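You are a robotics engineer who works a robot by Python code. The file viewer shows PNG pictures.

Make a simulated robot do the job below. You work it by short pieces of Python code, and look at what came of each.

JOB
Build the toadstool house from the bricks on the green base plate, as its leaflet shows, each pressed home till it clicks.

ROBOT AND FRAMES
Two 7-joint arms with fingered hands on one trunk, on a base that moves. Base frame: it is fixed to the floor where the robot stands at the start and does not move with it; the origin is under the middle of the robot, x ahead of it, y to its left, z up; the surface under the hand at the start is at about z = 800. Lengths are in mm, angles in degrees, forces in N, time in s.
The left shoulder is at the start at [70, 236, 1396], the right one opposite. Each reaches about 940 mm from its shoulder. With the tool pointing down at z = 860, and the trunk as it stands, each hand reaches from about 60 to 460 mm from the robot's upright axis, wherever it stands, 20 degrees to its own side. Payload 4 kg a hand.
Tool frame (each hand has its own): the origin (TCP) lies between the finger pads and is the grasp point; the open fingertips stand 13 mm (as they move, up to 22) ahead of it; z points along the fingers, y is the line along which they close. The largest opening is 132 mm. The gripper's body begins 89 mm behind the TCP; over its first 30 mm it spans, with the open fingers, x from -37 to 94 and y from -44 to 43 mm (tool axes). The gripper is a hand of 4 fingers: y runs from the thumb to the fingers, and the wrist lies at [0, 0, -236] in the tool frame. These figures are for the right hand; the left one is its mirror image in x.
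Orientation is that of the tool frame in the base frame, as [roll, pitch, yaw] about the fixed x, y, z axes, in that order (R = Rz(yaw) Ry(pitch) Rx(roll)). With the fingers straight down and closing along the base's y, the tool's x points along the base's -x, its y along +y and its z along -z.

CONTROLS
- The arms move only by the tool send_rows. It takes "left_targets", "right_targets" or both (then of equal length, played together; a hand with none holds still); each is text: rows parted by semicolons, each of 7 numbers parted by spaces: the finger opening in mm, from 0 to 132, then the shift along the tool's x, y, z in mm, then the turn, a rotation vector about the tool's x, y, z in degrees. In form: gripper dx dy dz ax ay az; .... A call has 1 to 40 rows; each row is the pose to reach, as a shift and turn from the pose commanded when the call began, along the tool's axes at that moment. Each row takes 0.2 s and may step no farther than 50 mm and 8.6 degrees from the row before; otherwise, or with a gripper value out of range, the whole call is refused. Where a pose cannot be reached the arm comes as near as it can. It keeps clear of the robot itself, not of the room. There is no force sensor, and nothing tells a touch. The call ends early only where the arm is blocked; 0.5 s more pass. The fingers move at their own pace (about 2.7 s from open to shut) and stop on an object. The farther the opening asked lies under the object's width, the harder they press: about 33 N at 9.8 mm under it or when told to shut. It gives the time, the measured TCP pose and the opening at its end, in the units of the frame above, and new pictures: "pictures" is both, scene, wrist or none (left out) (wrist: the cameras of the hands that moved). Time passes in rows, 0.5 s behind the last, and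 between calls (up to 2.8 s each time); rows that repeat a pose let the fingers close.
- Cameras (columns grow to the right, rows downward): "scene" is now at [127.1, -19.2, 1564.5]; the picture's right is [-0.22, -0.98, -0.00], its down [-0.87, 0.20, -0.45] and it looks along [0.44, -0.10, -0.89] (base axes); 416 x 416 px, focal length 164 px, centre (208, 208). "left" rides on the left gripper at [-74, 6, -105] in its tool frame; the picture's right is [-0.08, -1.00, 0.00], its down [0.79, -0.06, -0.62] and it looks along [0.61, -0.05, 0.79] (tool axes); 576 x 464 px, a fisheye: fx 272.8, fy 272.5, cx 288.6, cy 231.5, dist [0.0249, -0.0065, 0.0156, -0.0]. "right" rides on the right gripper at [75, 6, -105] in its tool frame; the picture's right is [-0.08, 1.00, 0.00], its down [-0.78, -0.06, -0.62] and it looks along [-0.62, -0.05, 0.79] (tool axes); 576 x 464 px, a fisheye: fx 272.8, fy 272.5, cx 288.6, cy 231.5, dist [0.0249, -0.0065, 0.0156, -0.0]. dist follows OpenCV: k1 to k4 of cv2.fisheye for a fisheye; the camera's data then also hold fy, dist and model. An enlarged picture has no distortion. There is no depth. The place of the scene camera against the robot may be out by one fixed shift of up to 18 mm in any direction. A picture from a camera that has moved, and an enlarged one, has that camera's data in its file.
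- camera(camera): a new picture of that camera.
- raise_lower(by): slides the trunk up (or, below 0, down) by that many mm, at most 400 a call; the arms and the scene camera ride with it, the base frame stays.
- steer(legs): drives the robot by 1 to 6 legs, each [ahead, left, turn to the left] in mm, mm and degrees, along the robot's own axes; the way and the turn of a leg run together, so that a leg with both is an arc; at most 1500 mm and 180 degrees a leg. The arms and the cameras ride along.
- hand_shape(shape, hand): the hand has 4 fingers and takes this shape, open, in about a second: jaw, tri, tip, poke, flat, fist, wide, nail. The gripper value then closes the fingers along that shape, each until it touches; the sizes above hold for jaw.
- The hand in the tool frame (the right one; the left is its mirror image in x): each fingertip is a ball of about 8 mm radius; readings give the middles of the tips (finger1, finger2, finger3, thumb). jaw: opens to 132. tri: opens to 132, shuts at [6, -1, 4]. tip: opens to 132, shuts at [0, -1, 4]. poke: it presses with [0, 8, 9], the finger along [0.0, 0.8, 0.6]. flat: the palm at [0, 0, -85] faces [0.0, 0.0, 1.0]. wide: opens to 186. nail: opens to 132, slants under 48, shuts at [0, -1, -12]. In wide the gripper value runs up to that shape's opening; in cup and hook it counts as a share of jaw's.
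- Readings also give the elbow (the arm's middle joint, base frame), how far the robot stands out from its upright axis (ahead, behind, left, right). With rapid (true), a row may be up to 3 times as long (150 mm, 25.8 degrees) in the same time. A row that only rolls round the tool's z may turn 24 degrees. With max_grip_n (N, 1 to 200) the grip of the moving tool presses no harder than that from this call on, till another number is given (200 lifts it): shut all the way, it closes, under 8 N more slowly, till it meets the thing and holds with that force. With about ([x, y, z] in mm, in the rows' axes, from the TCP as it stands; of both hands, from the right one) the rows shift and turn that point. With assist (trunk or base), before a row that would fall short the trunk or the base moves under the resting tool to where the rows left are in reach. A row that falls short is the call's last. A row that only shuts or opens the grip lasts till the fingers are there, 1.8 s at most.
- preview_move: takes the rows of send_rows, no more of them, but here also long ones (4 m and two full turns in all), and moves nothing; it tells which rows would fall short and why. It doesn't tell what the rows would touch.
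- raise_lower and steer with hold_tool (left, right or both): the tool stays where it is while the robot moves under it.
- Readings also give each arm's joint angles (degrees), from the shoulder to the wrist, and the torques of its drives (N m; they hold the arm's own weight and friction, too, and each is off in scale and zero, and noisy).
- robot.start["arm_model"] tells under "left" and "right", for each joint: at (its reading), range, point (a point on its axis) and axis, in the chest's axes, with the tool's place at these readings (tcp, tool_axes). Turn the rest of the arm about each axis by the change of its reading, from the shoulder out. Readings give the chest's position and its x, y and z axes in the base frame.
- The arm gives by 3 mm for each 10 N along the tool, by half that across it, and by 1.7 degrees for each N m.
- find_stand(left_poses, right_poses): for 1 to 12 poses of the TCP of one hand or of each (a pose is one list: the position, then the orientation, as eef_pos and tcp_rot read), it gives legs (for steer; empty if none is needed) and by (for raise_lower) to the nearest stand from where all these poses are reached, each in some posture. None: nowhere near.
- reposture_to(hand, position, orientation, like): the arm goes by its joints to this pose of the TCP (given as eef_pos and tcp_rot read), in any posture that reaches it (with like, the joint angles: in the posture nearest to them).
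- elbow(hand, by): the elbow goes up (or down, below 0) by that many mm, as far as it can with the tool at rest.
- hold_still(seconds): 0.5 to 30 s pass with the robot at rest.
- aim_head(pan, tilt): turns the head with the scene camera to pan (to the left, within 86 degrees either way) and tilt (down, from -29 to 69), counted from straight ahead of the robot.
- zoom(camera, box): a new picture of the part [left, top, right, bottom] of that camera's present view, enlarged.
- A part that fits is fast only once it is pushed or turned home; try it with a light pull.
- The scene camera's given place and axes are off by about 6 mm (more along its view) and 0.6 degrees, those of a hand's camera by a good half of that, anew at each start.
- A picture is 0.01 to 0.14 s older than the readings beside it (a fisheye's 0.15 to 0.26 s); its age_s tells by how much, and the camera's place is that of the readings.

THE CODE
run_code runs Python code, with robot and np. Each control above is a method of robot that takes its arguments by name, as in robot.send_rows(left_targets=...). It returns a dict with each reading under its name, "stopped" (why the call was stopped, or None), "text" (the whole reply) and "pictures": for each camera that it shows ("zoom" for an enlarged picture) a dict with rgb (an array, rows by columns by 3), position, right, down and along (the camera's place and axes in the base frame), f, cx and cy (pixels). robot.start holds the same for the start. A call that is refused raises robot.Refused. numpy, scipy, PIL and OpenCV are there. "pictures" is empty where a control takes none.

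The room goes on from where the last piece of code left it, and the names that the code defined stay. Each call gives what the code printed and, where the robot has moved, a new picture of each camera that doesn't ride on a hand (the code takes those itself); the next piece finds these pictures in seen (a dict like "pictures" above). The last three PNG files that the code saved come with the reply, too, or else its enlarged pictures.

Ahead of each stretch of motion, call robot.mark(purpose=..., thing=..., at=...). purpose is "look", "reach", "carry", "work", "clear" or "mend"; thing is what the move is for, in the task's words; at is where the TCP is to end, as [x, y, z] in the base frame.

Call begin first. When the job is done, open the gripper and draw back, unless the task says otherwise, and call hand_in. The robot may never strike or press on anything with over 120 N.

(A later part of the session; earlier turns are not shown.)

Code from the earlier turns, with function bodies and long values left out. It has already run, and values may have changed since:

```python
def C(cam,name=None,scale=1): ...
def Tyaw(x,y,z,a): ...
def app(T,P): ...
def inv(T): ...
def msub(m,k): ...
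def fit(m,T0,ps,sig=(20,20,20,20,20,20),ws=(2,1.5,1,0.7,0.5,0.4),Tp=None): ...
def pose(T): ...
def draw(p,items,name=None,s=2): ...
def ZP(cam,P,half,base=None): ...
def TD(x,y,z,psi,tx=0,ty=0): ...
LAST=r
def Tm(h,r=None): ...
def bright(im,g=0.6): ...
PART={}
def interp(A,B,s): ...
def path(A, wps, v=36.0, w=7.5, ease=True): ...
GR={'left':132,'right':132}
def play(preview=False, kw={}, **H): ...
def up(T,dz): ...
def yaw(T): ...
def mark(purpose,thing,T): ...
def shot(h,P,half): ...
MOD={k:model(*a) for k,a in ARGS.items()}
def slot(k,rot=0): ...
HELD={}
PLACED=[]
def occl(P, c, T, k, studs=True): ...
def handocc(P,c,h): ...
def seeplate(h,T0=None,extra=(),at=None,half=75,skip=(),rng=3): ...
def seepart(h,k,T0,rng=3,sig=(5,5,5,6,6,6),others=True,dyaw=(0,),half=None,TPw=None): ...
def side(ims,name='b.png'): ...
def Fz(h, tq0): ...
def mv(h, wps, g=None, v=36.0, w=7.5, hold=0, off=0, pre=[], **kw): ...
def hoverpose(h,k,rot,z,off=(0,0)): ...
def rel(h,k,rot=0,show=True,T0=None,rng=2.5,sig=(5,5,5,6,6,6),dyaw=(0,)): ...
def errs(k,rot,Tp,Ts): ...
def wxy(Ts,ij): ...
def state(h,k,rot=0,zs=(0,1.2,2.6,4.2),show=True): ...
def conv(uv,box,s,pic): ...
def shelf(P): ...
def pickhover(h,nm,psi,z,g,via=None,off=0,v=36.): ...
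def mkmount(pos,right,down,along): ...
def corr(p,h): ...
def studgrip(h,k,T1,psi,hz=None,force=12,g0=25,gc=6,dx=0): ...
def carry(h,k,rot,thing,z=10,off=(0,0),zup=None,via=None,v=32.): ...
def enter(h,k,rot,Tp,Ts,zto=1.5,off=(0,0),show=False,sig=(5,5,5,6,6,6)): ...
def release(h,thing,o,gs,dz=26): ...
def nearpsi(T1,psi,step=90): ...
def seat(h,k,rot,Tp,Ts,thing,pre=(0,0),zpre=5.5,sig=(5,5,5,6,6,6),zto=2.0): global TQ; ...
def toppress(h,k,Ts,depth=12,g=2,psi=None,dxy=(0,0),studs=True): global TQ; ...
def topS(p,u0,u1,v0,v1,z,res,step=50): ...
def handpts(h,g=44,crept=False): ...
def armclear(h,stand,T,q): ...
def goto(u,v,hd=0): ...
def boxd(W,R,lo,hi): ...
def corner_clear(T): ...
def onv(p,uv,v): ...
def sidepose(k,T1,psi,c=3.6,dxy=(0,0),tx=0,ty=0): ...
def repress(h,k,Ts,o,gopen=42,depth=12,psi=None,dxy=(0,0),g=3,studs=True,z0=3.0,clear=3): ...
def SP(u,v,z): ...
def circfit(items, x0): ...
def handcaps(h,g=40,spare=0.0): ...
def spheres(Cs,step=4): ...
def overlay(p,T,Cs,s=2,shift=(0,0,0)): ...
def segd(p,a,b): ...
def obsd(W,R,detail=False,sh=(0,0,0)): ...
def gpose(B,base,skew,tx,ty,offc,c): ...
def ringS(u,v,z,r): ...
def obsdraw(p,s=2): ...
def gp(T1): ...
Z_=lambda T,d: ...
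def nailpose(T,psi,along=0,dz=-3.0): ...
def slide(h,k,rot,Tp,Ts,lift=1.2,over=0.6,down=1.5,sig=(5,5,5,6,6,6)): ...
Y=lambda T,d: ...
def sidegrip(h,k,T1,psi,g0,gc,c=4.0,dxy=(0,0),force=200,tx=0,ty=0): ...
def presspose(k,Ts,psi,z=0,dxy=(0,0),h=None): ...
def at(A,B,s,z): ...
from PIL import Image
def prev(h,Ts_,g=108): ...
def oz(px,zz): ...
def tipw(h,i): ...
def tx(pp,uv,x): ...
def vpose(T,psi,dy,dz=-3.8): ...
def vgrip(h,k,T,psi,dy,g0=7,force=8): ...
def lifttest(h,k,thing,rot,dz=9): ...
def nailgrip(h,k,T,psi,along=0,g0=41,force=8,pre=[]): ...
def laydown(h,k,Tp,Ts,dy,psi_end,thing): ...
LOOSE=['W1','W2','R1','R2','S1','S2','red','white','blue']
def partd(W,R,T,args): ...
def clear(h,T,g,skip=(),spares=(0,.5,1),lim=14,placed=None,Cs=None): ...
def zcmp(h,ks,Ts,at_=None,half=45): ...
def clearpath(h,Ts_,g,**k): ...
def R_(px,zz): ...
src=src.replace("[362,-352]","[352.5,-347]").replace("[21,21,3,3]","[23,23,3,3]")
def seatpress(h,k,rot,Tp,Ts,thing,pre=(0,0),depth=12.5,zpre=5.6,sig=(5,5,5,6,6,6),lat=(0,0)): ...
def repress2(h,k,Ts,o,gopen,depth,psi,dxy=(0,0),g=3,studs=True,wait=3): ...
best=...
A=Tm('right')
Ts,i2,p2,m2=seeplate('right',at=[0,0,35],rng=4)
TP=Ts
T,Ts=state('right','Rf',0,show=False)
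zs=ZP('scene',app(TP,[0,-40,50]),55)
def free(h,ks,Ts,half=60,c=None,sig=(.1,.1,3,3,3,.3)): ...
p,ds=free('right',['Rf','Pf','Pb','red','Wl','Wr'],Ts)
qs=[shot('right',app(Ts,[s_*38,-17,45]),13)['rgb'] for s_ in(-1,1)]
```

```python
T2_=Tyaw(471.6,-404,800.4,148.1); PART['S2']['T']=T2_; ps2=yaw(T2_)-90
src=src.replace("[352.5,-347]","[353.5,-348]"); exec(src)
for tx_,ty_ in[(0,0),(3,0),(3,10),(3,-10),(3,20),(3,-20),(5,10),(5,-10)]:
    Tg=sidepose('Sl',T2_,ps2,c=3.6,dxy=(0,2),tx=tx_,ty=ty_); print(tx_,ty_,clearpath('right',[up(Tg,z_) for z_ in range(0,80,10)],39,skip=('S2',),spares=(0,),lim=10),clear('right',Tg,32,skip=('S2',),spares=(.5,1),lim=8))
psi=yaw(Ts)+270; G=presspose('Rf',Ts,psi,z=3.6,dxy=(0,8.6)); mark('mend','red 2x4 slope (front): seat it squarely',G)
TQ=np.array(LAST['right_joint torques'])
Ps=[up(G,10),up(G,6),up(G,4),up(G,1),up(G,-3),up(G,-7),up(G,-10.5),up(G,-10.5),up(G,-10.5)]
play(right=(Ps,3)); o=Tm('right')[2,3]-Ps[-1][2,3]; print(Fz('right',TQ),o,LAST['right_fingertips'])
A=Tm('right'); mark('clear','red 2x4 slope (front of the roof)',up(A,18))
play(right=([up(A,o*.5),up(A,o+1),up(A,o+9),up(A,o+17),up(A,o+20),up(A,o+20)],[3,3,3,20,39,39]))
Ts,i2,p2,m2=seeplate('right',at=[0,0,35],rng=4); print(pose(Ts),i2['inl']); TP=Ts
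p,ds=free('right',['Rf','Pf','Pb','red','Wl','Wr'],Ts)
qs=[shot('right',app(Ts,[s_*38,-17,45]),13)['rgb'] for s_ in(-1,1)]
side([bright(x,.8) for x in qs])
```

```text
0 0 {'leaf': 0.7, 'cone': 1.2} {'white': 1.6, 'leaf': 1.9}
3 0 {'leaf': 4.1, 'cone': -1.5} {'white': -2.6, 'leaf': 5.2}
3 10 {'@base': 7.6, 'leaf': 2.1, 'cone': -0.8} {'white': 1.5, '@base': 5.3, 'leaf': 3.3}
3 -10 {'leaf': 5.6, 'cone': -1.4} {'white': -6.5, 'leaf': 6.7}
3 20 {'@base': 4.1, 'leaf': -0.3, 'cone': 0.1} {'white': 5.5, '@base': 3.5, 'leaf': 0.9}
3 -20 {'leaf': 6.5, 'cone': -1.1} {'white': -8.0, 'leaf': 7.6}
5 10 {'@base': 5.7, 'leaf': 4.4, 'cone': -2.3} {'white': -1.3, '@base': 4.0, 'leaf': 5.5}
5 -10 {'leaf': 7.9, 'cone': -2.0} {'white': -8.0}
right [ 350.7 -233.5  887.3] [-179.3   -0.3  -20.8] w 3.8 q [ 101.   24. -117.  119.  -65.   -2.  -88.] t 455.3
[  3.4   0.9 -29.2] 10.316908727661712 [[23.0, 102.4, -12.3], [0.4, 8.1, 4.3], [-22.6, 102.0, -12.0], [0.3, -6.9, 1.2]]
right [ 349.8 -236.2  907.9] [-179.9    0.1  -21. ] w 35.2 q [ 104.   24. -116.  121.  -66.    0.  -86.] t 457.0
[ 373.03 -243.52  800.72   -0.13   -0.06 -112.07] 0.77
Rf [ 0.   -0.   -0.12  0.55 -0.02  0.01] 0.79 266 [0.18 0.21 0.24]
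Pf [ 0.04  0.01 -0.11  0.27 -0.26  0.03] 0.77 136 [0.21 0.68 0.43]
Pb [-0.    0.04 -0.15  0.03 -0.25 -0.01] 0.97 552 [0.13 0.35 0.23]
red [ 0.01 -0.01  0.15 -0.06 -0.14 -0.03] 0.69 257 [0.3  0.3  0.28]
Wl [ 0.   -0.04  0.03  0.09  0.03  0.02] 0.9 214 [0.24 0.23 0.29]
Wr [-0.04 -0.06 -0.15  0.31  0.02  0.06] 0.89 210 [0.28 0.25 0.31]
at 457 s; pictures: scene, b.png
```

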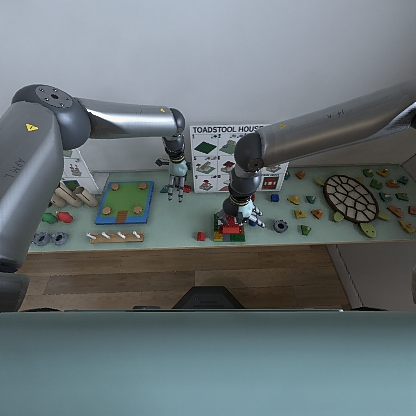

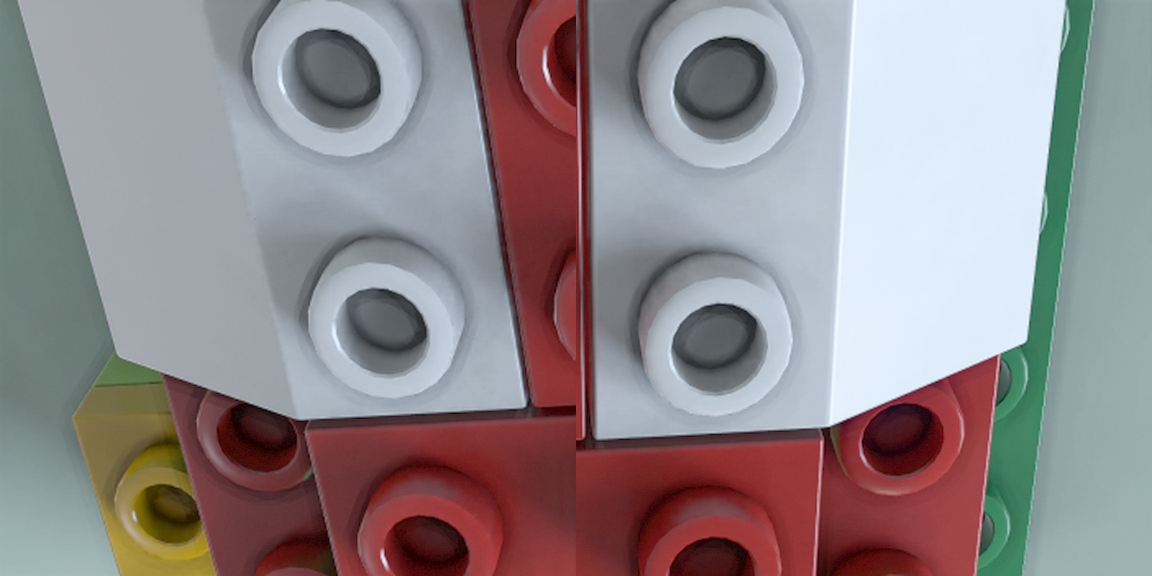

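```python
res=[]
for dp in(4,6.5,9):
    for tx_ in(1.5,3.5):
        for ty_ in(-6,4):
            Tg=sidepose('Sl',T2_,ps2+dp,c=3.6,dxy=(0,2.5),tx=tx_,ty=ty_); c1=clearpath('right',[up(Tg,z_) for z_ in (0,10,20,40)],40,skip=('S2',),spares=(0,),lim=12); c2=clear('right',Tg,32,skip=('S2',),spares=(.5,),lim=8)
            print(dp,tx_,ty_,c1,c2)
T0=PART['R1']['T']; Tn=T0@Tyaw(4,-40,0,-15)
PART['R1']['T']=Tn
Tg=sidepose('Rb',Tn,yaw(Tn)+270,c=3,dxy=(0,1.5)); print('regrip',clearpath('left',[up(Tg,z_) for z_ in(0,15,30)],74,skip=('R1',),lim=30))
PART['R1']['T']=T0
print(pose(Tn))
```

```text
4 1.5 -6 {'leaf': 2.5, 'cone': 4.5} {'white': 5.0, 'leaf': 3.8}
4 1.5 4 {'leaf': 1.4, 'cone': 4.3} {'leaf': 2.7}
4 3.5 -6 {'leaf': 4.8, 'cone': 3.5} {'white': 2.0, 'leaf': 6.1}
4 3.5 4 {'leaf': 3.7, 'cone': 3.1} {'white': 5.9, 'leaf': 5.0}
6.5 1.5 -6 {'leaf': 2.1, 'cone': 4.9} {'white': 5.4, 'leaf': 3.4}
6.5 1.5 4 {'leaf': 1.4, 'cone': 5.0} {'leaf': 2.7}
6.5 3.5 -6 {'leaf': 4.4, 'cone': 3.5} {'white': 2.3, 'leaf': 5.7}
6.5 3.5 4 {'leaf': 3.7, 'cone': 3.8} {'white': 6.0, 'leaf': 5.0}
9 1.5 -6 {'leaf': 1.8, 'cone': 2.1} {'white': 6.8, 'leaf': 3.1}
9 1.5 4 {'leaf': 1.5, 'cone': 1.7} {'leaf': 2.8}
9 3.5 -6 {'leaf': 4.1, 'cone': 0.5} {'white': 4.0, 'leaf': 5.4}
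9 3.5 4 {'leaf': 3.8, 'cone': 0.5} {'white': 7.2, 'leaf': 5.1}
regrip {'leaf': 25.1, 'teal': 4.5}
[ 608.7  -107.07  799.86    0.43    0.02 -139.05]
at 457 s; pictures: none, as the robot has not moved
```

```python
A=Tm('left'); T0,inf,p,m=seepart('left','Rb',PART['R1']['T'],rng=3,others=False); T0=Tyaw(*T0[:3,3],yaw(T0)); print(pose(T0),inf['inl'])
Td=sidepose('Rb',T0,yaw(T0)+180,c=7.8); Tn=T0@Tyaw(4,-40,0,-15); Te=Tn@inv(T0)@Td
PL=path(A,[up(Td,14),Td],v=10)+[Td]; gl=[44]*len(PL); PL+=[Td]*3; gl+=[24]*3
Q=path(Td,[Te],v=8,w=4)+[Te]; PL+=Q; gl+=[24]*len(Q)
B=Tm('right'); Tgr=sidepose('Sl',T2_,ps2+5.5,c=3.6,dxy=(0,2.5),tx=3); Thr=up(Tgr,72)
PR=path(B,[at(B,Thr,.8,905),Thr],v=20,w=6.5); print(len(PL),len(PR))
mark('work','red 2x4 slope (back of the roof): draw it clear of the leaflet',Te)
if play(preview=True,left=(PL,gl),right=(PR,40)):
    play(kw=dict(max_grip_n=6),left=(PL,gl),right=(PR,40)); print(LAST['left_fingertips'])
    Tg=sidepose('Rb',Tn,yaw(Tn)+270,c=3,dxy=(0,1.5)); Th=up(Tg,30); A=Tm('left'); mark('reach','red 2x4 slope (back of the roof)',Tg)
    PL=[A,A,up(A,6),up(A,18)]; PL+=path(PL[-1],[at(A,Th,.1,846),Th],v=20,w=8.2)+[Th]; gl=[44]*5+[75]*(len(PL)-5)
    if play(preview=True,left=(PL,gl)):
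        play(kw=dict(max_grip_n=200),left=(PL,gl))
        T1,inf,p,m=seepart('left','Rb',Tn,rng=7,others=False,dyaw=(-8,-4,0,4,8,12)); print(pose(T1),inf['inl'],pose(inv(Tn)@T1))
        side([draw(p,[(m,T1)],s=1)]); pl2=corr(C('left'),'left'); Image.fromarray(bright(pl2['rgb'],.75)).resize((1152,928)).save('l.png')
```

```text
[ 643.19 -125.06  799.88    0.      0.   -124.15] 0.93
18 17
every row is in reach
left [ 608.7 -105.7  817.5] [ 179.9    0.  -139.2] w 26.5 q [  94.   13. -127.   72.  -56.   14.  -55.] t 460.9
right [ 471.4 -407.6  892.5] [-176.7   -0.1 -116.6] w 38.1 q [  97.   33. -113.   88.  -70.    3.  -29.] t 460.9
[[-23.1, 85.2, 1.0], [-0.1, 18.1, 4.0], [23.1, 83.0, 2.6], [0.7, -21.6, 3.3]]
every row is in reach
left [ 607.7 -106.6  849.5] [-179.9    0.4  -49. ] w 73.2 q [  88.   18. -107.   71.  -72.    4.   27.] t 465.9
[ 609.34 -106.02  799.91    0.49    0.13 -139.29] 0.93 [-1.07  1.06  0.03  0.49  0.13 -0.14]
at 466 s; pictures: scene, b.png, l.png
```

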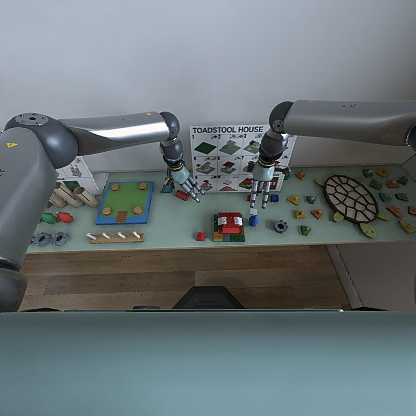

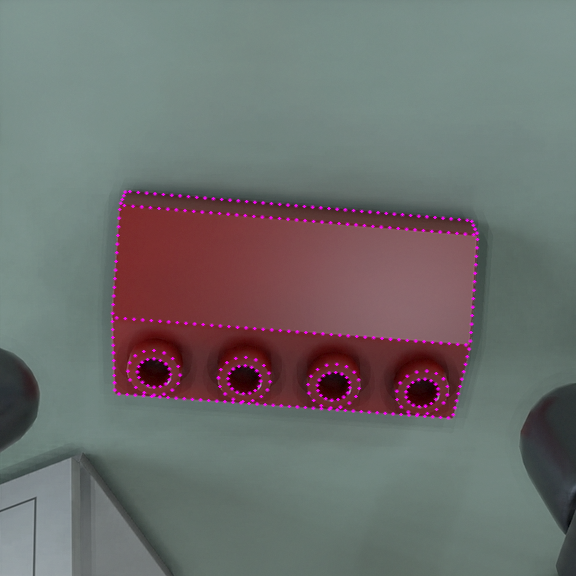

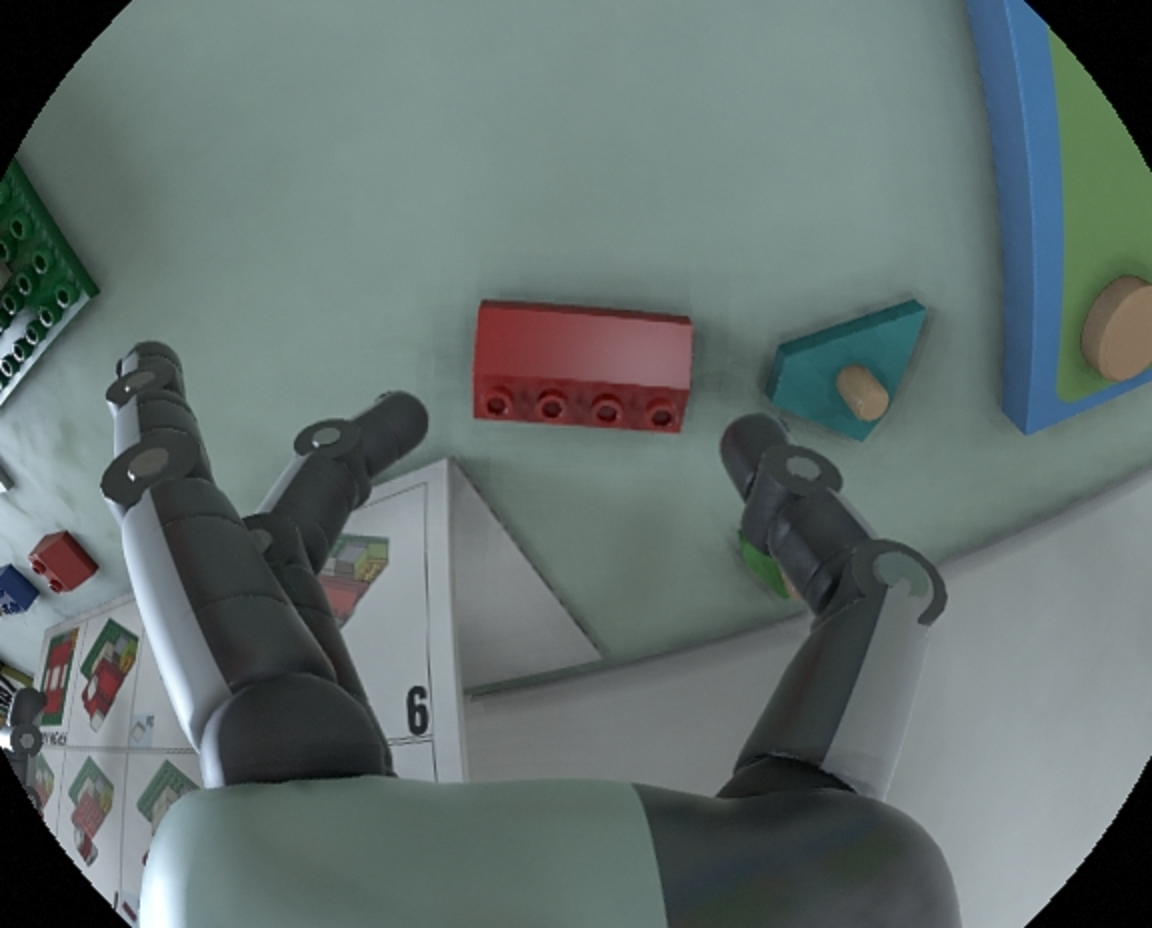

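```python
PART['R1']['T']=T1
inl=sidegrip('left','Rb',T1,yaw(T1)+270,74,50,c=3.4,dxy=(0,2),tx=-1.5); LOOSE.remove('R1')
print('tips in part',app(inv(HELD['left']),np.array(LAST['left_fingertips'])[[1,3]]).round(1))
if inl>0.6:
    Th=hoverpose('left','Rb',0,10,(0,6)); A=Tm('left'); mark('carry','red 2x4 slope (back of the roof)',Th); print(yaw(A)-180,yaw(Th)-180)
    mv('left',[at(A,Th,.02,860),at(A,Th,.15,895),at(A,Th,.92,902),up(Th,10),Th],pre=[up(A,3),up(A,10)],hold=2,v=34,w=8.2)
    Tp,Ts,p=rel('left','Rb',0); print('tips in part',app(inv(HELD['left']),np.array(LAST['left_fingertips'])[[1,3]]).round(1))
```

```text
left [ 610.9 -110.3  818.2] [178.7  -0.3 -49.5] w 56.5 q [  84.   17. -108.   67.  -69.    4.   23.] t 468.6
held [  -2.77    0.18   18.32 -179.57   -1.34   89.78] 0.95 [[-23.7, 85.7, 0.1], [-0.5, 36.6, 4.8], [22.9, 88.9, -0.3], [0.2, -38.0, 3.4]]
tips in part [[ 36.1   2.2  14.3]
 [-38.5   3.2  14. ]]
-229.5 -22.2889837151007
left [ 404.4 -255.5  884.4] [179.1   0.2 157.9] w 56.5 q [ 105.  -10. -123.   86.  -56.   16.  -83.] t 474.0
Rb err(i,j,z,tilt,yaw) [ 0.42  6.67 14.8   0.02 -0.36 -0.38] inl 0.82 0.76 sd [0.1  0.14 0.17] | plate [ 371.44 -241.88  800.67 -111.46] | cam [  0.18 -19.04 143.51]
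tips in part [[ 36.6   2.3  13.4]
 [-38.5   3.6  13.5]]
at 474 s; pictures: scene, b.png
```

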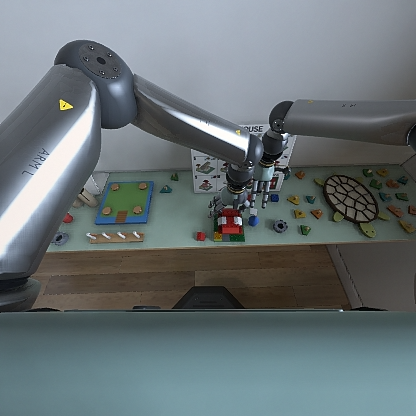

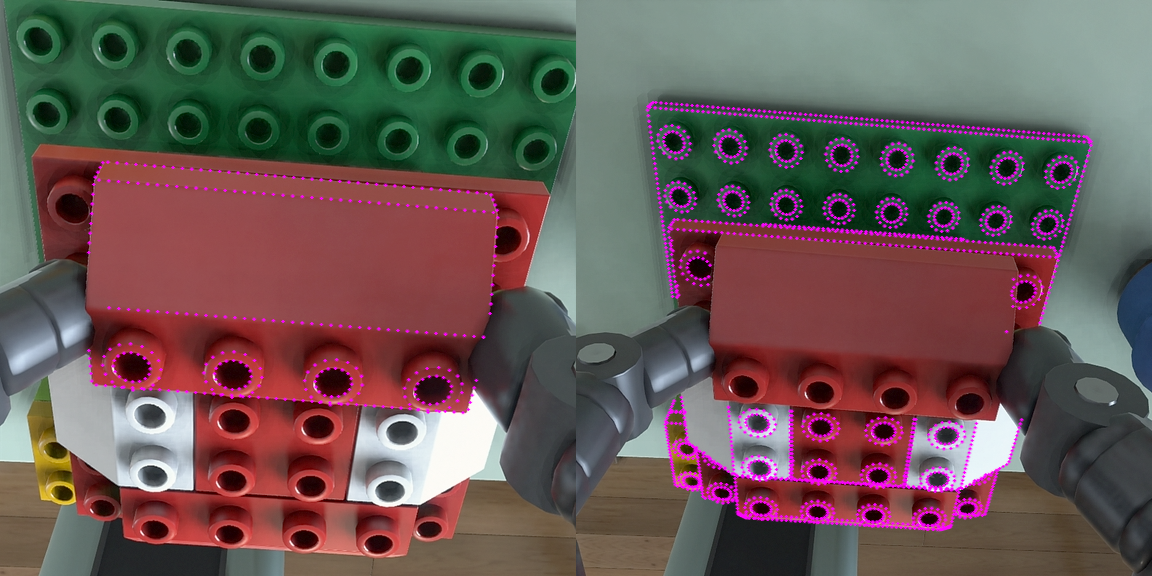

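```python
Tp,Ts,o=seatpress('left','Rb',0,Tp,Ts,'red 2x4 slope (back of the roof)',pre=(0,1.0),zpre=6.2,depth=15)
if o is not None:
    PLACED.append('Rb'); TP=Ts; p,ds=zcmp('left',['Rb','red','Rf','Pb'],Ts,half=55); free('left',['Rb','Pb'],Ts)
    side([shot('left',app(Ts@slot('Rb'),[s_*22,-16,2]),22)['rgb'] for s_ in(1,-1)],'c.png')
```

```text
left [ 400.7 -254.   874.5] [178.5   0.  157.9] w 56.5 q [ 104.  -11. -123.   86.  -56.   16.  -83.] t 475.0
Rb err(i,j,z,tilt,yaw) [-0.08  1.51  5.43  0.07  0.31 -0.36] inl 0.83 0.77 sd [0.1  0.15 0.17] | plate [ 372.39 -242.4   800.11 -111.53] | cam [  0.13 -19.1  143.53]
left [ 400.  -253.6  874.1] [179.    0.  158.5] w 56.5 q [ 104.  -11. -123.   87.  -56.   15.  -82.] t 475.7
Rb err(i,j,z,tilt,yaw) [-0.25  0.79  5.68 -0.06 -0.15  0.16] inl 0.83 0.78 sd [0.1  0.15 0.17] | plate [ 372.27 -242.57  799.44 -111.49] | cam [  0.13 -19.09 143.52]
left [ 400.5 -253.4  873.2] [178.9   0.1 158.4] w 56.5 q [ 103.  -11. -123.   87.  -56.   15.  -82.] t 476.8
Rb err(i,j,z,tilt,yaw) [-0.07 -0.01  3.48  0.62  0.   -0.02] inl 0.81 0.78 sd [0.1  0.15 0.17] | plate [ 373.92 -242.48  800.92 -111.53] | cam [  0.09 -19.14 143.23]
[ 0.3 -1.5 -2.8]
engaged True
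left [ 398.7 -254.5  867.5] [179.5   0.3 158.4] w 57.2 q [ 101.  -10. -121.   86.  -58.   13.  -84.] t 478.3
F [  3.4  -2.8 -30.9] o 10.3 [[-22.7, 78.0, 3.9], [-0.4, 37.7, 4.8], [22.4, 81.2, 3.3], [-0.3, -37.4, 2.8]]
Rb state(i,j,z,tilt,yaw) [-0.01  0.02  1.25  1.42 -0.24 -0.01] inl 0.82 0.77 sd [0.15 0.43 0.29]
tips in part [[ 36.1   2.6  11.8]
 [-39.1   3.   12.6]]
[('Rb', -0.39, 0.36, 334), ('red', -0.02, 0.79, 214), ('Rf', 0.15, 0.63, 234), ('Pb', -0.16, 0.88, 222)]
Rb [ 0.03  0.02  0.14 -1.8   0.11 -0.07] 0.38 334 [0.24 0.73 0.38]
Pb [-0.02 -0.01 -0.48  0.66  0.19 -0.1 ] 0.89 222 [0.25 0.66 0.48]
at 478 s; pictures: scene, z.png, b.png, c.png
```

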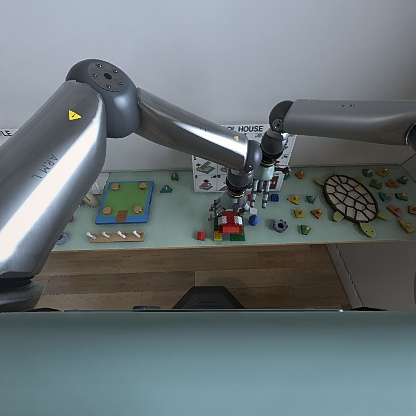

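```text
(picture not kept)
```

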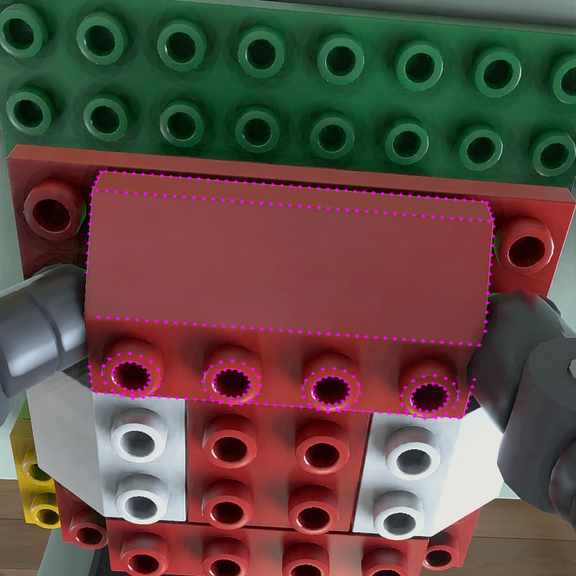

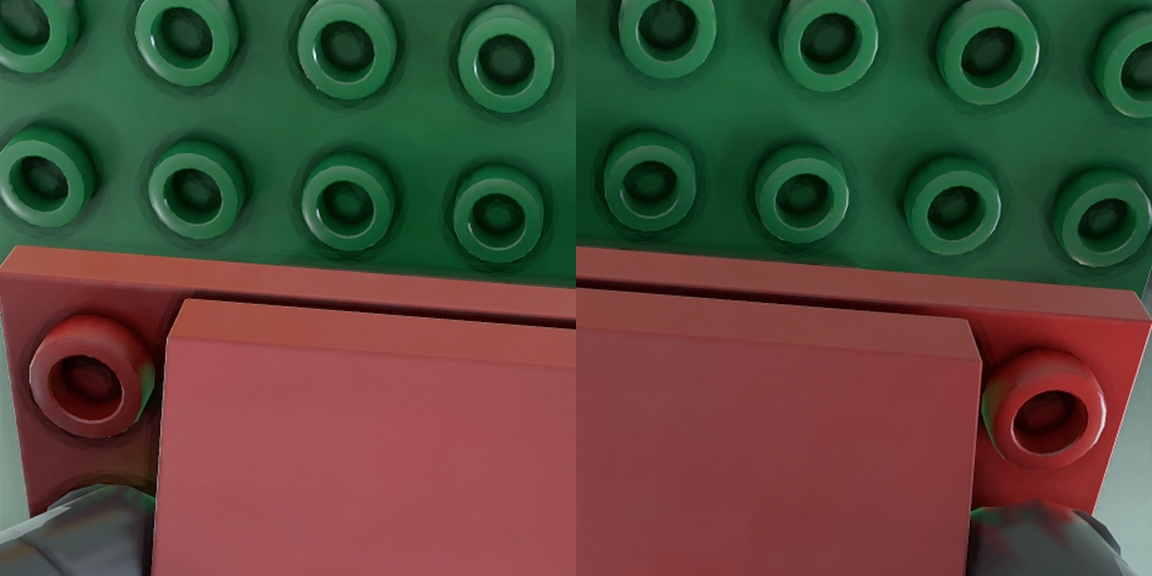

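```python
def edgepress(h,k,T,o,gopen,gc,depth,c=-0.8,dy=2.2,tx=-1.0):
    A=Tm(h); psi=yaw(A)-180; Tl=Tyaw(*T[:3,3],yaw(T)); G=sidepose(k,Tl,psi,c=c,dxy=(0,dy),tx=tx)
    mark('work',k+': press home',G)
    Ps=[up(A,-o*.5),up(A,-.5),up(A,-.5),interp(A,G,.6),G,G,G]; gs=[GR[h],GR[h],gopen,gopen,gopen,gopen,gc]
    n=int(np.ceil(depth/3.5)); Pd=[up(G,-depth*(i+1)/n) for i in range(n)]; Pd+=[Pd[-1]]*2
    play(kw=dict(max_grip_n=200),**{h:([up(T_x,o) for T_x in Ps+Pd],gs+[gc]*len(Pd))})
    o=Tm(h)[2,3]-Pd[-1][2,3]; print('F',Fz(h,TQ),'offset',round(o,1),LAST[h+'_fingertips']); return o
o=edgepress('left','Rb',Tp,10.0,70,45,18)
T,Ts=state('left','Rb',0,show=False); print('tips in part',app(inv(T)@Tm('left'),np.array(LAST['left_fingertips'])[[1,3]]).round(1))
side([shot('left',app(Ts@slot('Rb'),[s_*22,-16,2]),22)['rgb'] for s_ in(1,-1)],'c.png')
```

```text
left [ 400.4 -255.3  870.5] [178.5   0.4 158.5] w 56.9 q [ 101.  -11. -122.   84.  -59.   14.  -84.] t 483.1
F [  2.2  -2.4 -31.6] offset 12.5 [[-22.5, 85.9, 0.8], [-0.4, 37.7, 4.8], [23.1, 79.9, 2.5], [0.1, -34.8, 1.7]]
Rb state(i,j,z,tilt,yaw) [-0.03 -0.1  -0.03 -0.82 -0.07  0.02] inl 0.88 0.73 sd [0.16 0.41 0.3 ]
tips in part [[ 35.2   1.   14.9]
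 [-37.4   1.9  15.8]]
at 483 s; pictures: scene, z.png, c.png
```

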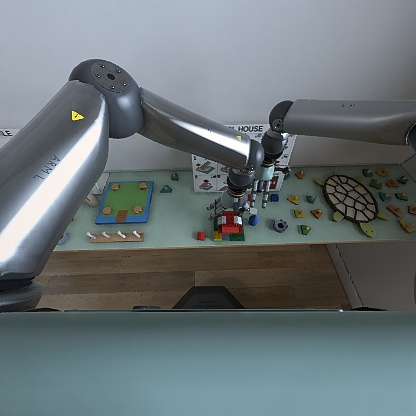

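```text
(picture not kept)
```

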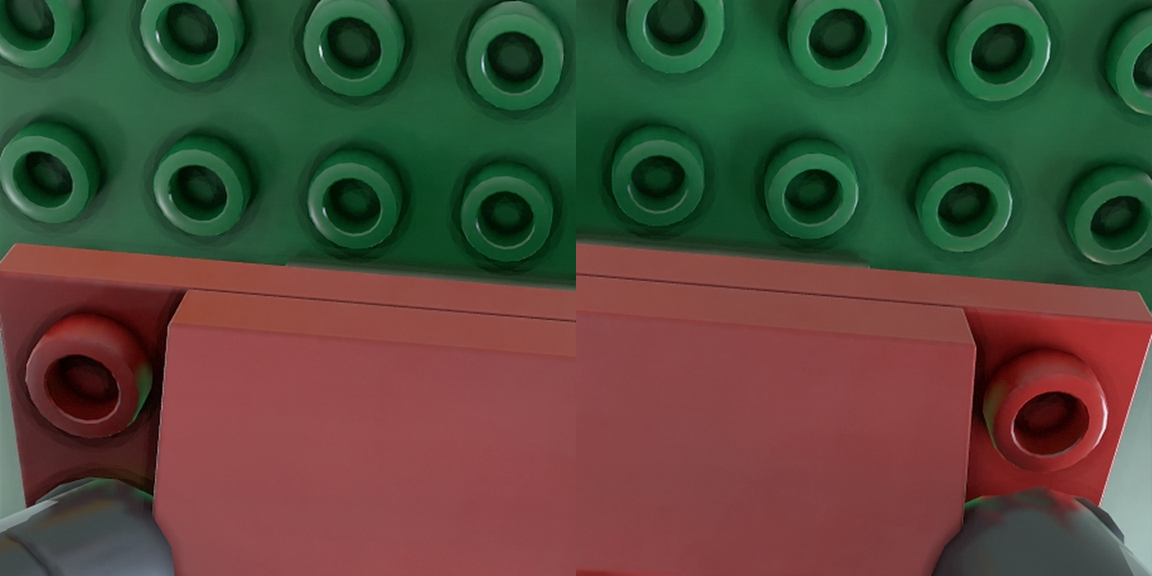

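```python
A=Tm('left'); o=12.0; mark('clear','red 2x4 slope (back of the roof)',up(A,26))
Ps=[up(A,-o*.5),up(A,-1),up(A,-1),up(A,0),up(A,8),up(A,18),up(A,26),up(A,26)]
play(left=([up(T_x,o) for T_x in Ps],[45,45,72,72,72,72,72,72]))
Ts,i2,p2,m2=seeplate('left',at=[0,0,35]); TP=Ts; p,ds=free('left',['Rb','Pb','red','Rf'],Ts); zcmp('left',['Rb','red','Rf','Pb'],Ts,half=55)
side([shot('left',app(Ts@slot('Rb'),[s_*22,-16,2]),22)['rgb'] for s_ in(1,-1)],'c.png'); e=errs('Rb',0,ds[0][1],Ts)
if abs(e[2])<0.35:
    T0=PART['S1']['T']; Tg=sidepose('Sr',T0,yaw(T0)+90,c=2,dxy=(0,2),tx=-2.5); Th=up(Tg,40); A=Tm('left')
    print(clearpath('left',[up(Tg,z_) for z_ in(0,20,40)],42,skip=('S1',),lim=30))
    mark('reach','red 2x2 slope (right of the top)',Tg)
    mv('left',[at(A,Th,.1,A[2,3]+4),at(A,Th,.85,895),Th],g=[72,72,66,60,54,48,42],w=8.2,hold=2)
    T1,inf,p,m=seepart('left','Sr',T0,rng=4,others=False); print(pose(T1),inf['inl']); side([draw(p,[(m,T1)],s=1)])
```

```text
left [ 401.3 -252.   895.4] [178.5   0.1 158.3] w 73.5 q [ 104.   -9. -119.   88.  -61.   15.  -83.] t 486.2
Rb [-0.   -0.02  0.23 -1.24  0.02 -0.06] 0.87 350 [0.17 0.39 0.29]
Pb [-0.    0.01  0.21 -0.89 -0.1  -0.04] 0.95 320 [0.14 0.38 0.35]
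red [-0.01 -0.    0.26 -0.39  0.02 -0.06] 0.77 214 [0.19 0.34 0.26]
Rf [ 0.01  0.01 -0.05  0.61 -0.08 -0.06] 0.76 302 [0.11 0.16 0.18]
[('Rb', -0.37, 0.85, 350), ('red', 0.04, 0.79, 214), ('Rf', -0.01, 0.76, 302), ('Pb', -0.15, 0.93, 320)]
{}
left [ 375.7 -116.6  860.9] [ 177.3   -0.2 -116.2] w 42.2 q [  93.   14. -112.  112.  -69.   -3.    2.] t 489.2
[ 375.31 -119.45  799.23   -0.03   -0.18  -26.33] 0.98
at 489 s; pictures: scene, c.png, b.png
```

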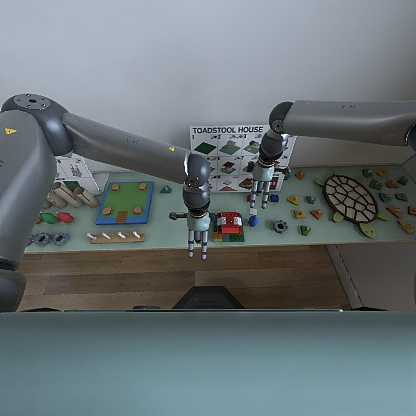

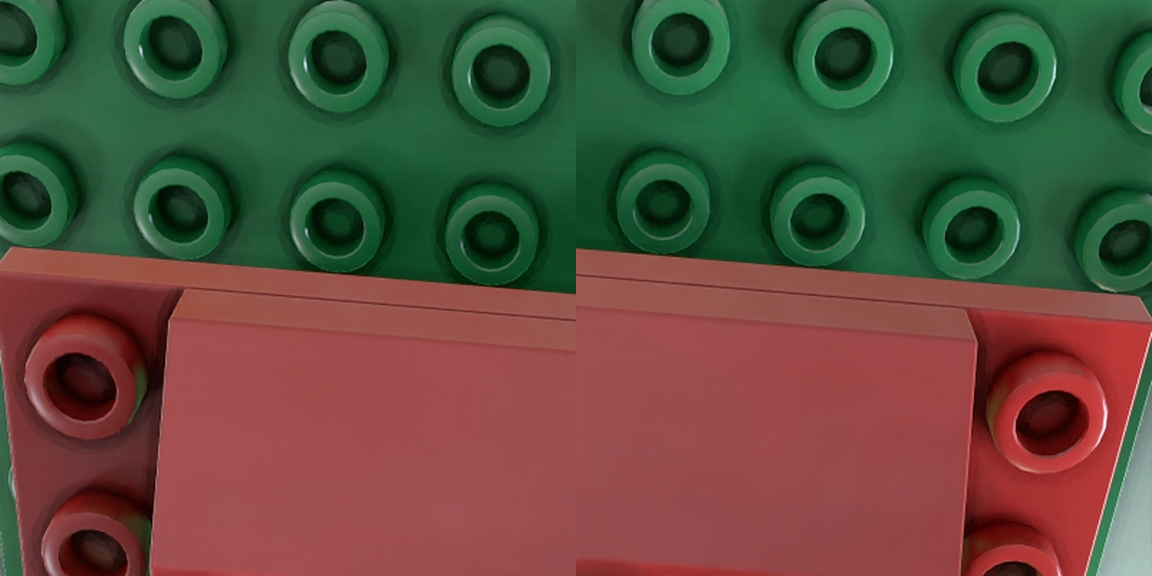

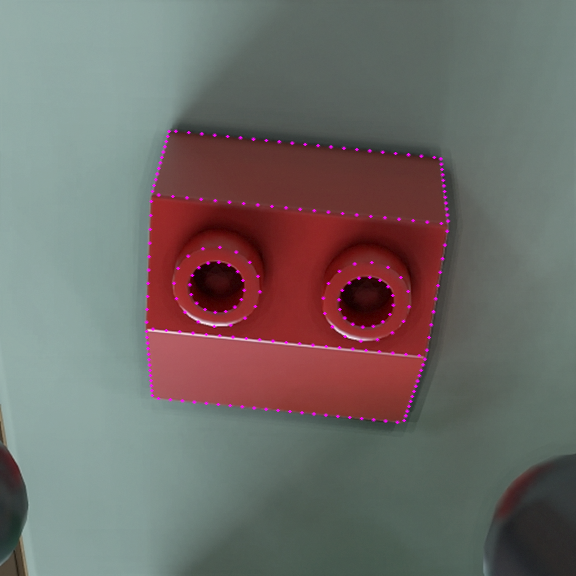

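```python
inl=sidegrip('left','Sr',T1,yaw(T1)+90,41,20,c=2.2,dxy=(0,2),tx=-2.5); LOOSE.remove('S1')
print('tips in part',app(inv(HELD['left']),np.array(LAST['left_fingertips'])[[1,3]]).round(1))
vs=shot('left',app(TP,[-40,0,42]),62); Image.fromarray(bright(vs['rgb'],.7)).resize((1152,1152),Image.LANCZOS).save('v.png')
if inl>0.6:
    Th=hoverpose('left','Sr',0,10,(0,0)); A=Tm('left'); mark('carry','red 2x2 slope (right of the top)',Th); zup=Th[2,3]+12
    mv('left',[up(A,zup-A[2,3]-14),at(A,Th,.15,zup),at(A,Th,.9,zup),Th],pre=[up(A,3),up(A,10)],hold=2,v=30)
    Tp,Ts,p=rel('left','Sr',0); print('tips in part',app(inv(HELD['left']),np.array(LAST['left_fingertips'])[[1,3]]).round(1))
```

```text
left [ 378.2 -117.5  822.2] [ 177.4    0.4 -116.3] w 27.9 q [  89.   12. -115.  108.  -67.   -6.   -1.] t 492.0
held [  2.4   -0.28  21.03 179.56   2.86 -90.05] 0.87 [[-23.5, 88.9, -1.5], [-0.6, 20.7, 4.4], [22.6, 90.3, -2.6], [0.3, -22.3, 3.2]]
tips in part [[-20.1   2.9  17.7]
 [ 22.9   1.9  16.7]]
left [ 368.2 -253.2  901.7] [ 177.2    0.1 -111.3] w 27.7 q [  98.   -7. -110.   88.  -70.   11.    6.] t 494.8
Sr err(i,j,z,tilt,yaw) [-2.18 -2.26  9.91  0.03 -0.03 -0.1 ] inl 0.94 0.78 sd [0.14 0.25 0.35] | plate [ 373.6  -243.35  800.52 -111.15] | cam [  0.16 -16.61 149.13]
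tips in part [[-20.1   1.9  16.1]
 [ 22.9   1.8  16.5]]
at 495 s; pictures: scene, v.png, b.png
```

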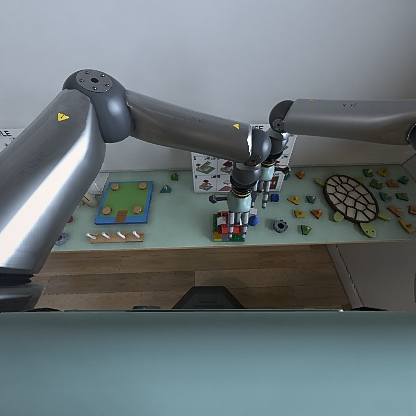

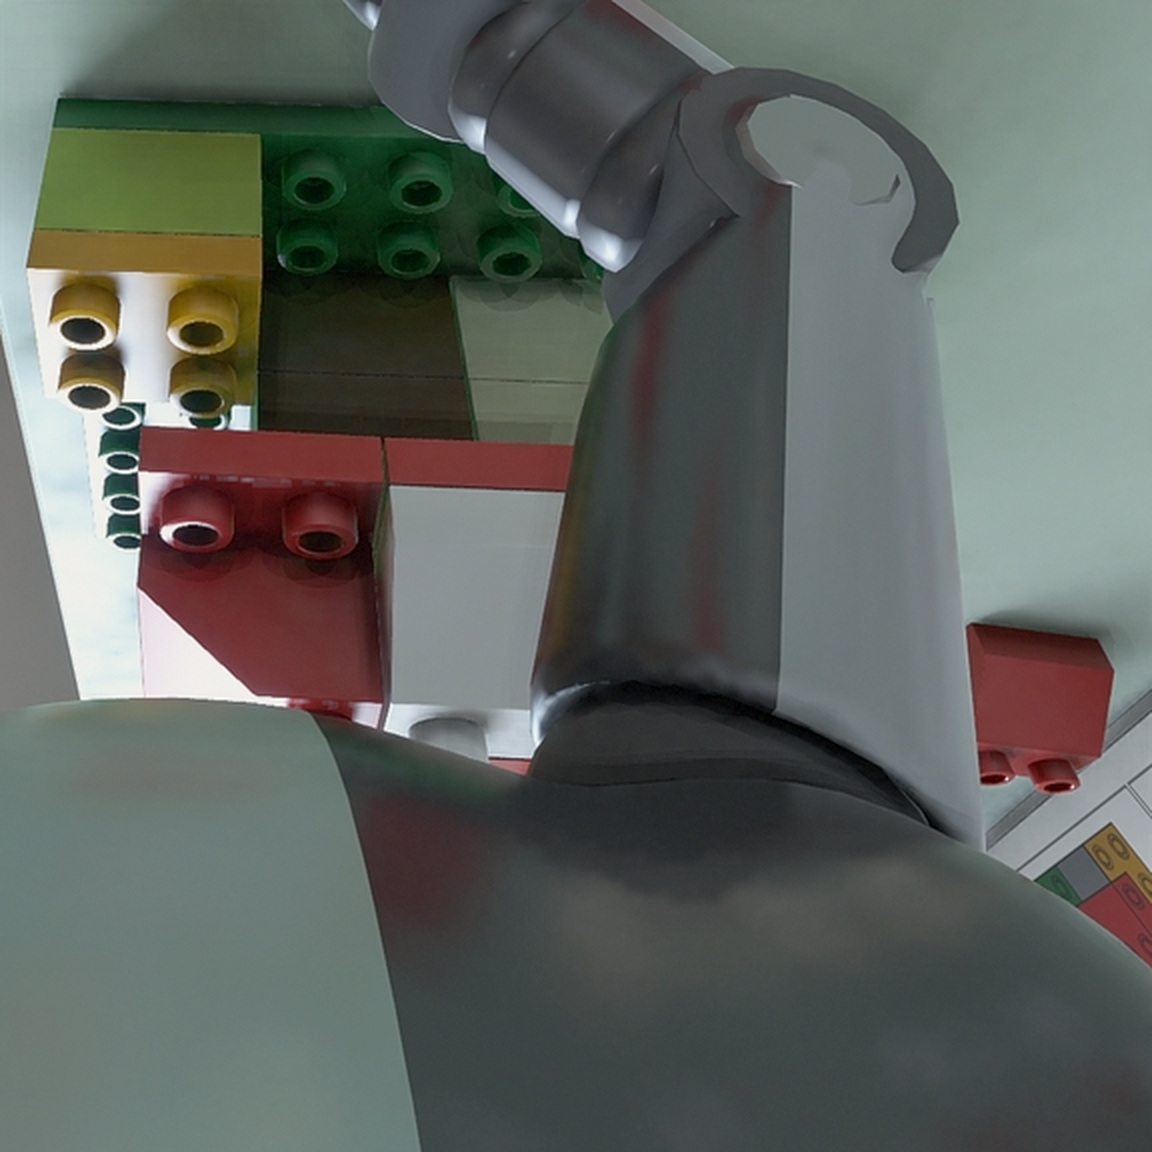

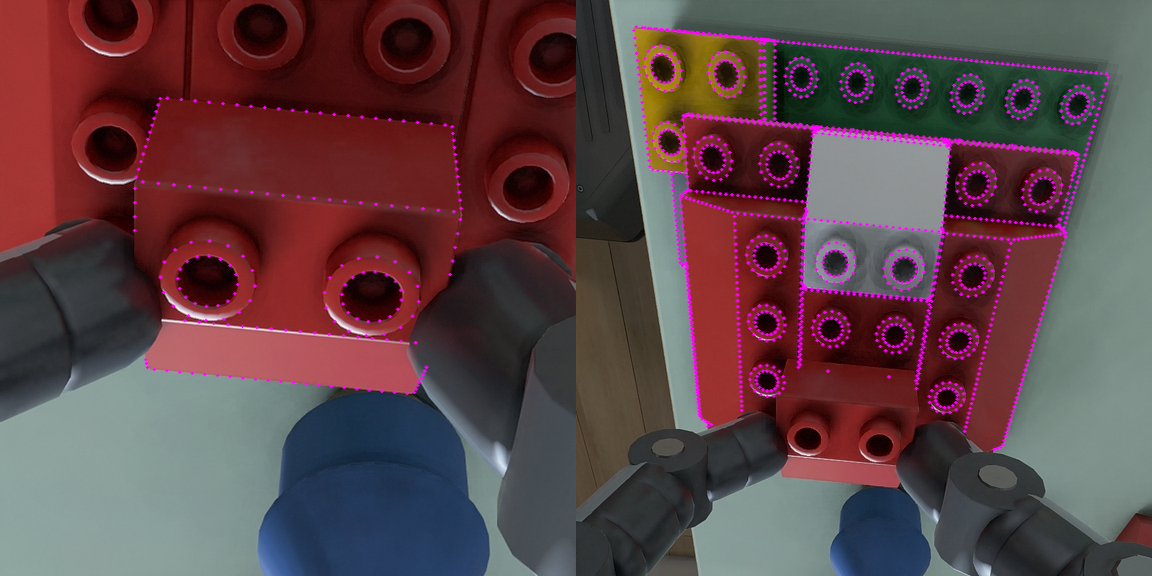

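```python
Tp,Ts,o=seatpress('left','Sr',0,Tp,Ts,'red 2x2 slope (right of the top)',zpre=6.0,depth=14)
if o is not None:
    PLACED.append('Sr'); TP=Ts; p,ds=zcmp('left',['Sr','red','Wl','Rf','Rb'],Ts,half=50)
    side([draw(p,ds,s=1),shot('left',app(Ts@slot('Sr'),[0,16,4]),22)['rgb']],'c.png')
```

```text
left [ 370.4 -255.5  896.9] [ 177.2    0.1 -111.4] w 27.7 q [  98.   -7. -110.   88.  -69.   11.    5.] t 495.7
Sr err(i,j,z,tilt,yaw) [-0.24  0.31  6.29 -0.15 -0.41 -0.14] inl 0.96 0.77 sd [0.15 0.25 0.35] | plate [ 374.5  -242.37  799.63 -111.22] | cam [  0.15 -16.57 148.91]
left [ 368.9 -256.9  894.6] [ 177.     0.6 -111.4] w 27.7 q [  97.   -8. -110.   86.  -70.   11.    5.] t 497.0
Sr err(i,j,z,tilt,yaw) [-0.01 -0.08  3.33 -0.26  0.57 -0.11] inl 0.95 0.77 sd [0.16 0.25 0.34] | plate [ 373.24 -243.31  800.39 -111.28] | cam [  0.12 -16.64 148.69]
[ 0.5 -1.8 -2.9]
engaged True
left [ 369.4 -256.3  888.5] [ 177.2    0.6 -111.3] w 30.1 q [  97.   -8. -111.   86.  -69.   11.    4.] t 498.6
F [  1.3  -6.5 -29.6] o 8.9 [[-23.5, 77.5, 3.6], [0.3, 21.7, 3.4], [22.9, 78.4, 3.8], [-0.6, -21.7, 1.8]]
Sr state(i,j,z,tilt,yaw) [ 0.   -0.03 -0.16  0.08  0.09  0.03] inl 0.92 0.78 sd [0.21 0.24 0.31]
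tips in part [[-20.5   1.6  16. ]
 [ 22.9   2.4  15.5]]
[('Sr', -0.07, 0.79, 189), ('red', -0.23, 0.76, 113), ('Wl', 0.02, 0.94, 202), ('Rf', 0.07, 0.7, 238), ('Rb', -0.15, 0.51, 231)]
at 499 s; pictures: scene, z.png, b.png, c.png
```

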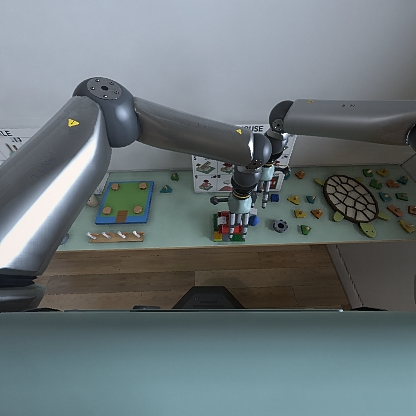

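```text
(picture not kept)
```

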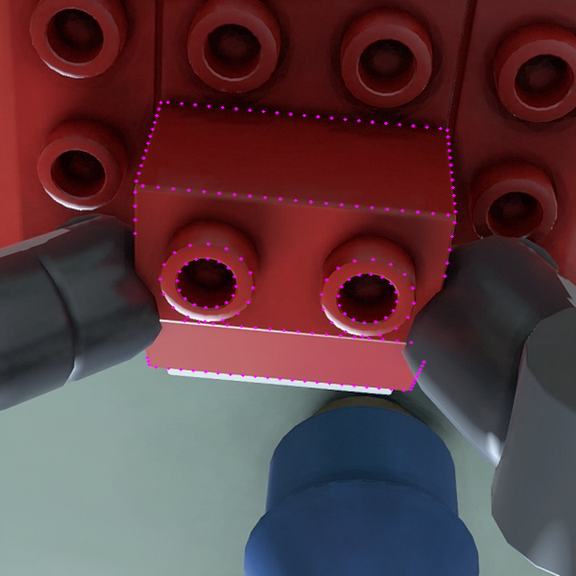

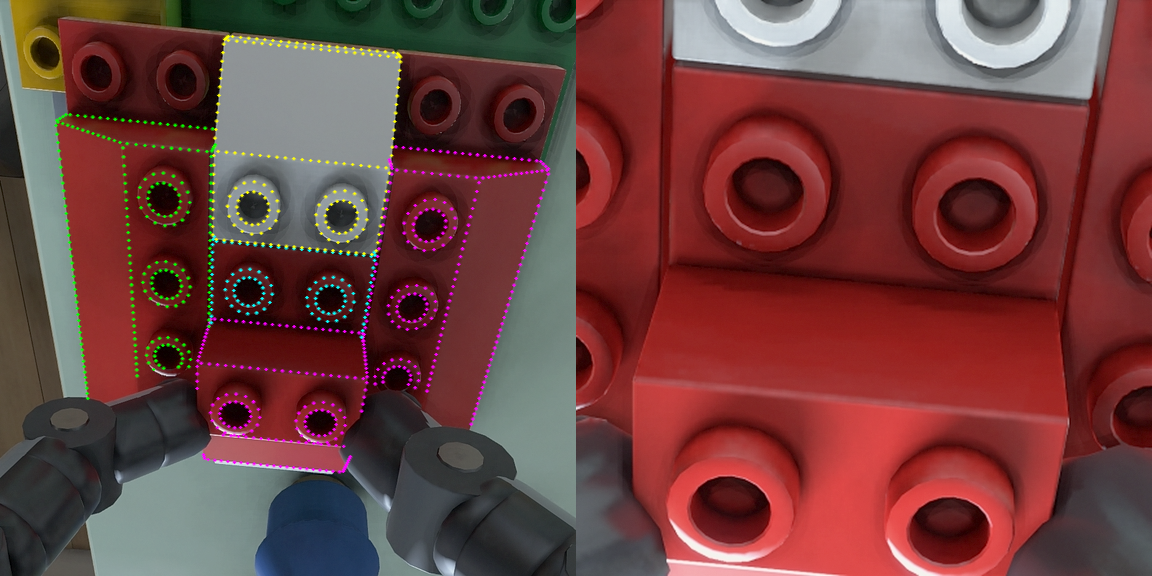

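```python
T1,i3,p3,m3=seepart('right','Sl',PART['S2']['T'],rng=4,others=False); print(pose(T1),i3['inl'])
A=Tm('left'); o=9.0; Trest=TD(455,-50,930,69)
pre=[up(A,-o*.5),up(A,-1),up(A,-1),up(A,0),up(A,7),up(A,20)]
PL=[up(T_x,o) for T_x in pre+path(pre[-1],[at(A,Trest,.1,930),Trest],v=36)]; gl=[20,20,46,46,46,46,60,80]; gl+=[80]*(len(PL)-len(gl))
B=Tm('right'); Tgr=sidepose('Sl',T1,yaw(T1)-90+5.5,c=2.4,dxy=(0,2.5),tx=3); Thr=up(Tgr,30)
PR=path(B,[Thr],v=8); PR=[B]*(len(PL)-len(PR)-2)+PR+[Thr]*2
mark('reach','red 2x2 slope (left of the top)',Tgr)
if play(preview=True,left=(PL,gl),right=(PR,40)):
    play(left=(PL,gl),right=(PR,40))
    T1,i3,p3,m3=seepart('right','Sl',T1,rng=3,others=False); print(pose(T1),i3['inl'])
    Tw,i4,p4,m4=seepart('right','white',PART['white']['T'],rng=4,others=False); print('tile',pose(Tw),i4['inl'],i4['n'])
    pr3=corr(C('right'),'right'); Image.fromarray(bright(pr3['rgb'],.75)).resize((1152,928)).save('r.png'); side([draw(p3,[(m3,T1)],s=1)])
```

```text
[ 470.17 -402.99  797.97    0.13    0.1   148.  ] 0.82
every row is in reach
left [454.  -50.3 930.2] [-179.9   -0.2 -110.8] w 79.3 q [ 108.   28. -117.  119.  -66.    5.   -1.] t 502.9
right [ 471.3 -404.4  850.3] [-177.     0.  -116.5] w 38.1 q [  92.   31. -114.   86.  -66.    1.  -31.] t 502.9
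[ 472.71 -403.74  799.85    0.34   -0.01  148.05] 0.86
tile [ 403.62 -380.22  800.28    0.19    0.04 -126.14] 0.99 138
at 503 s; pictures: scene, r.png, b.png
```

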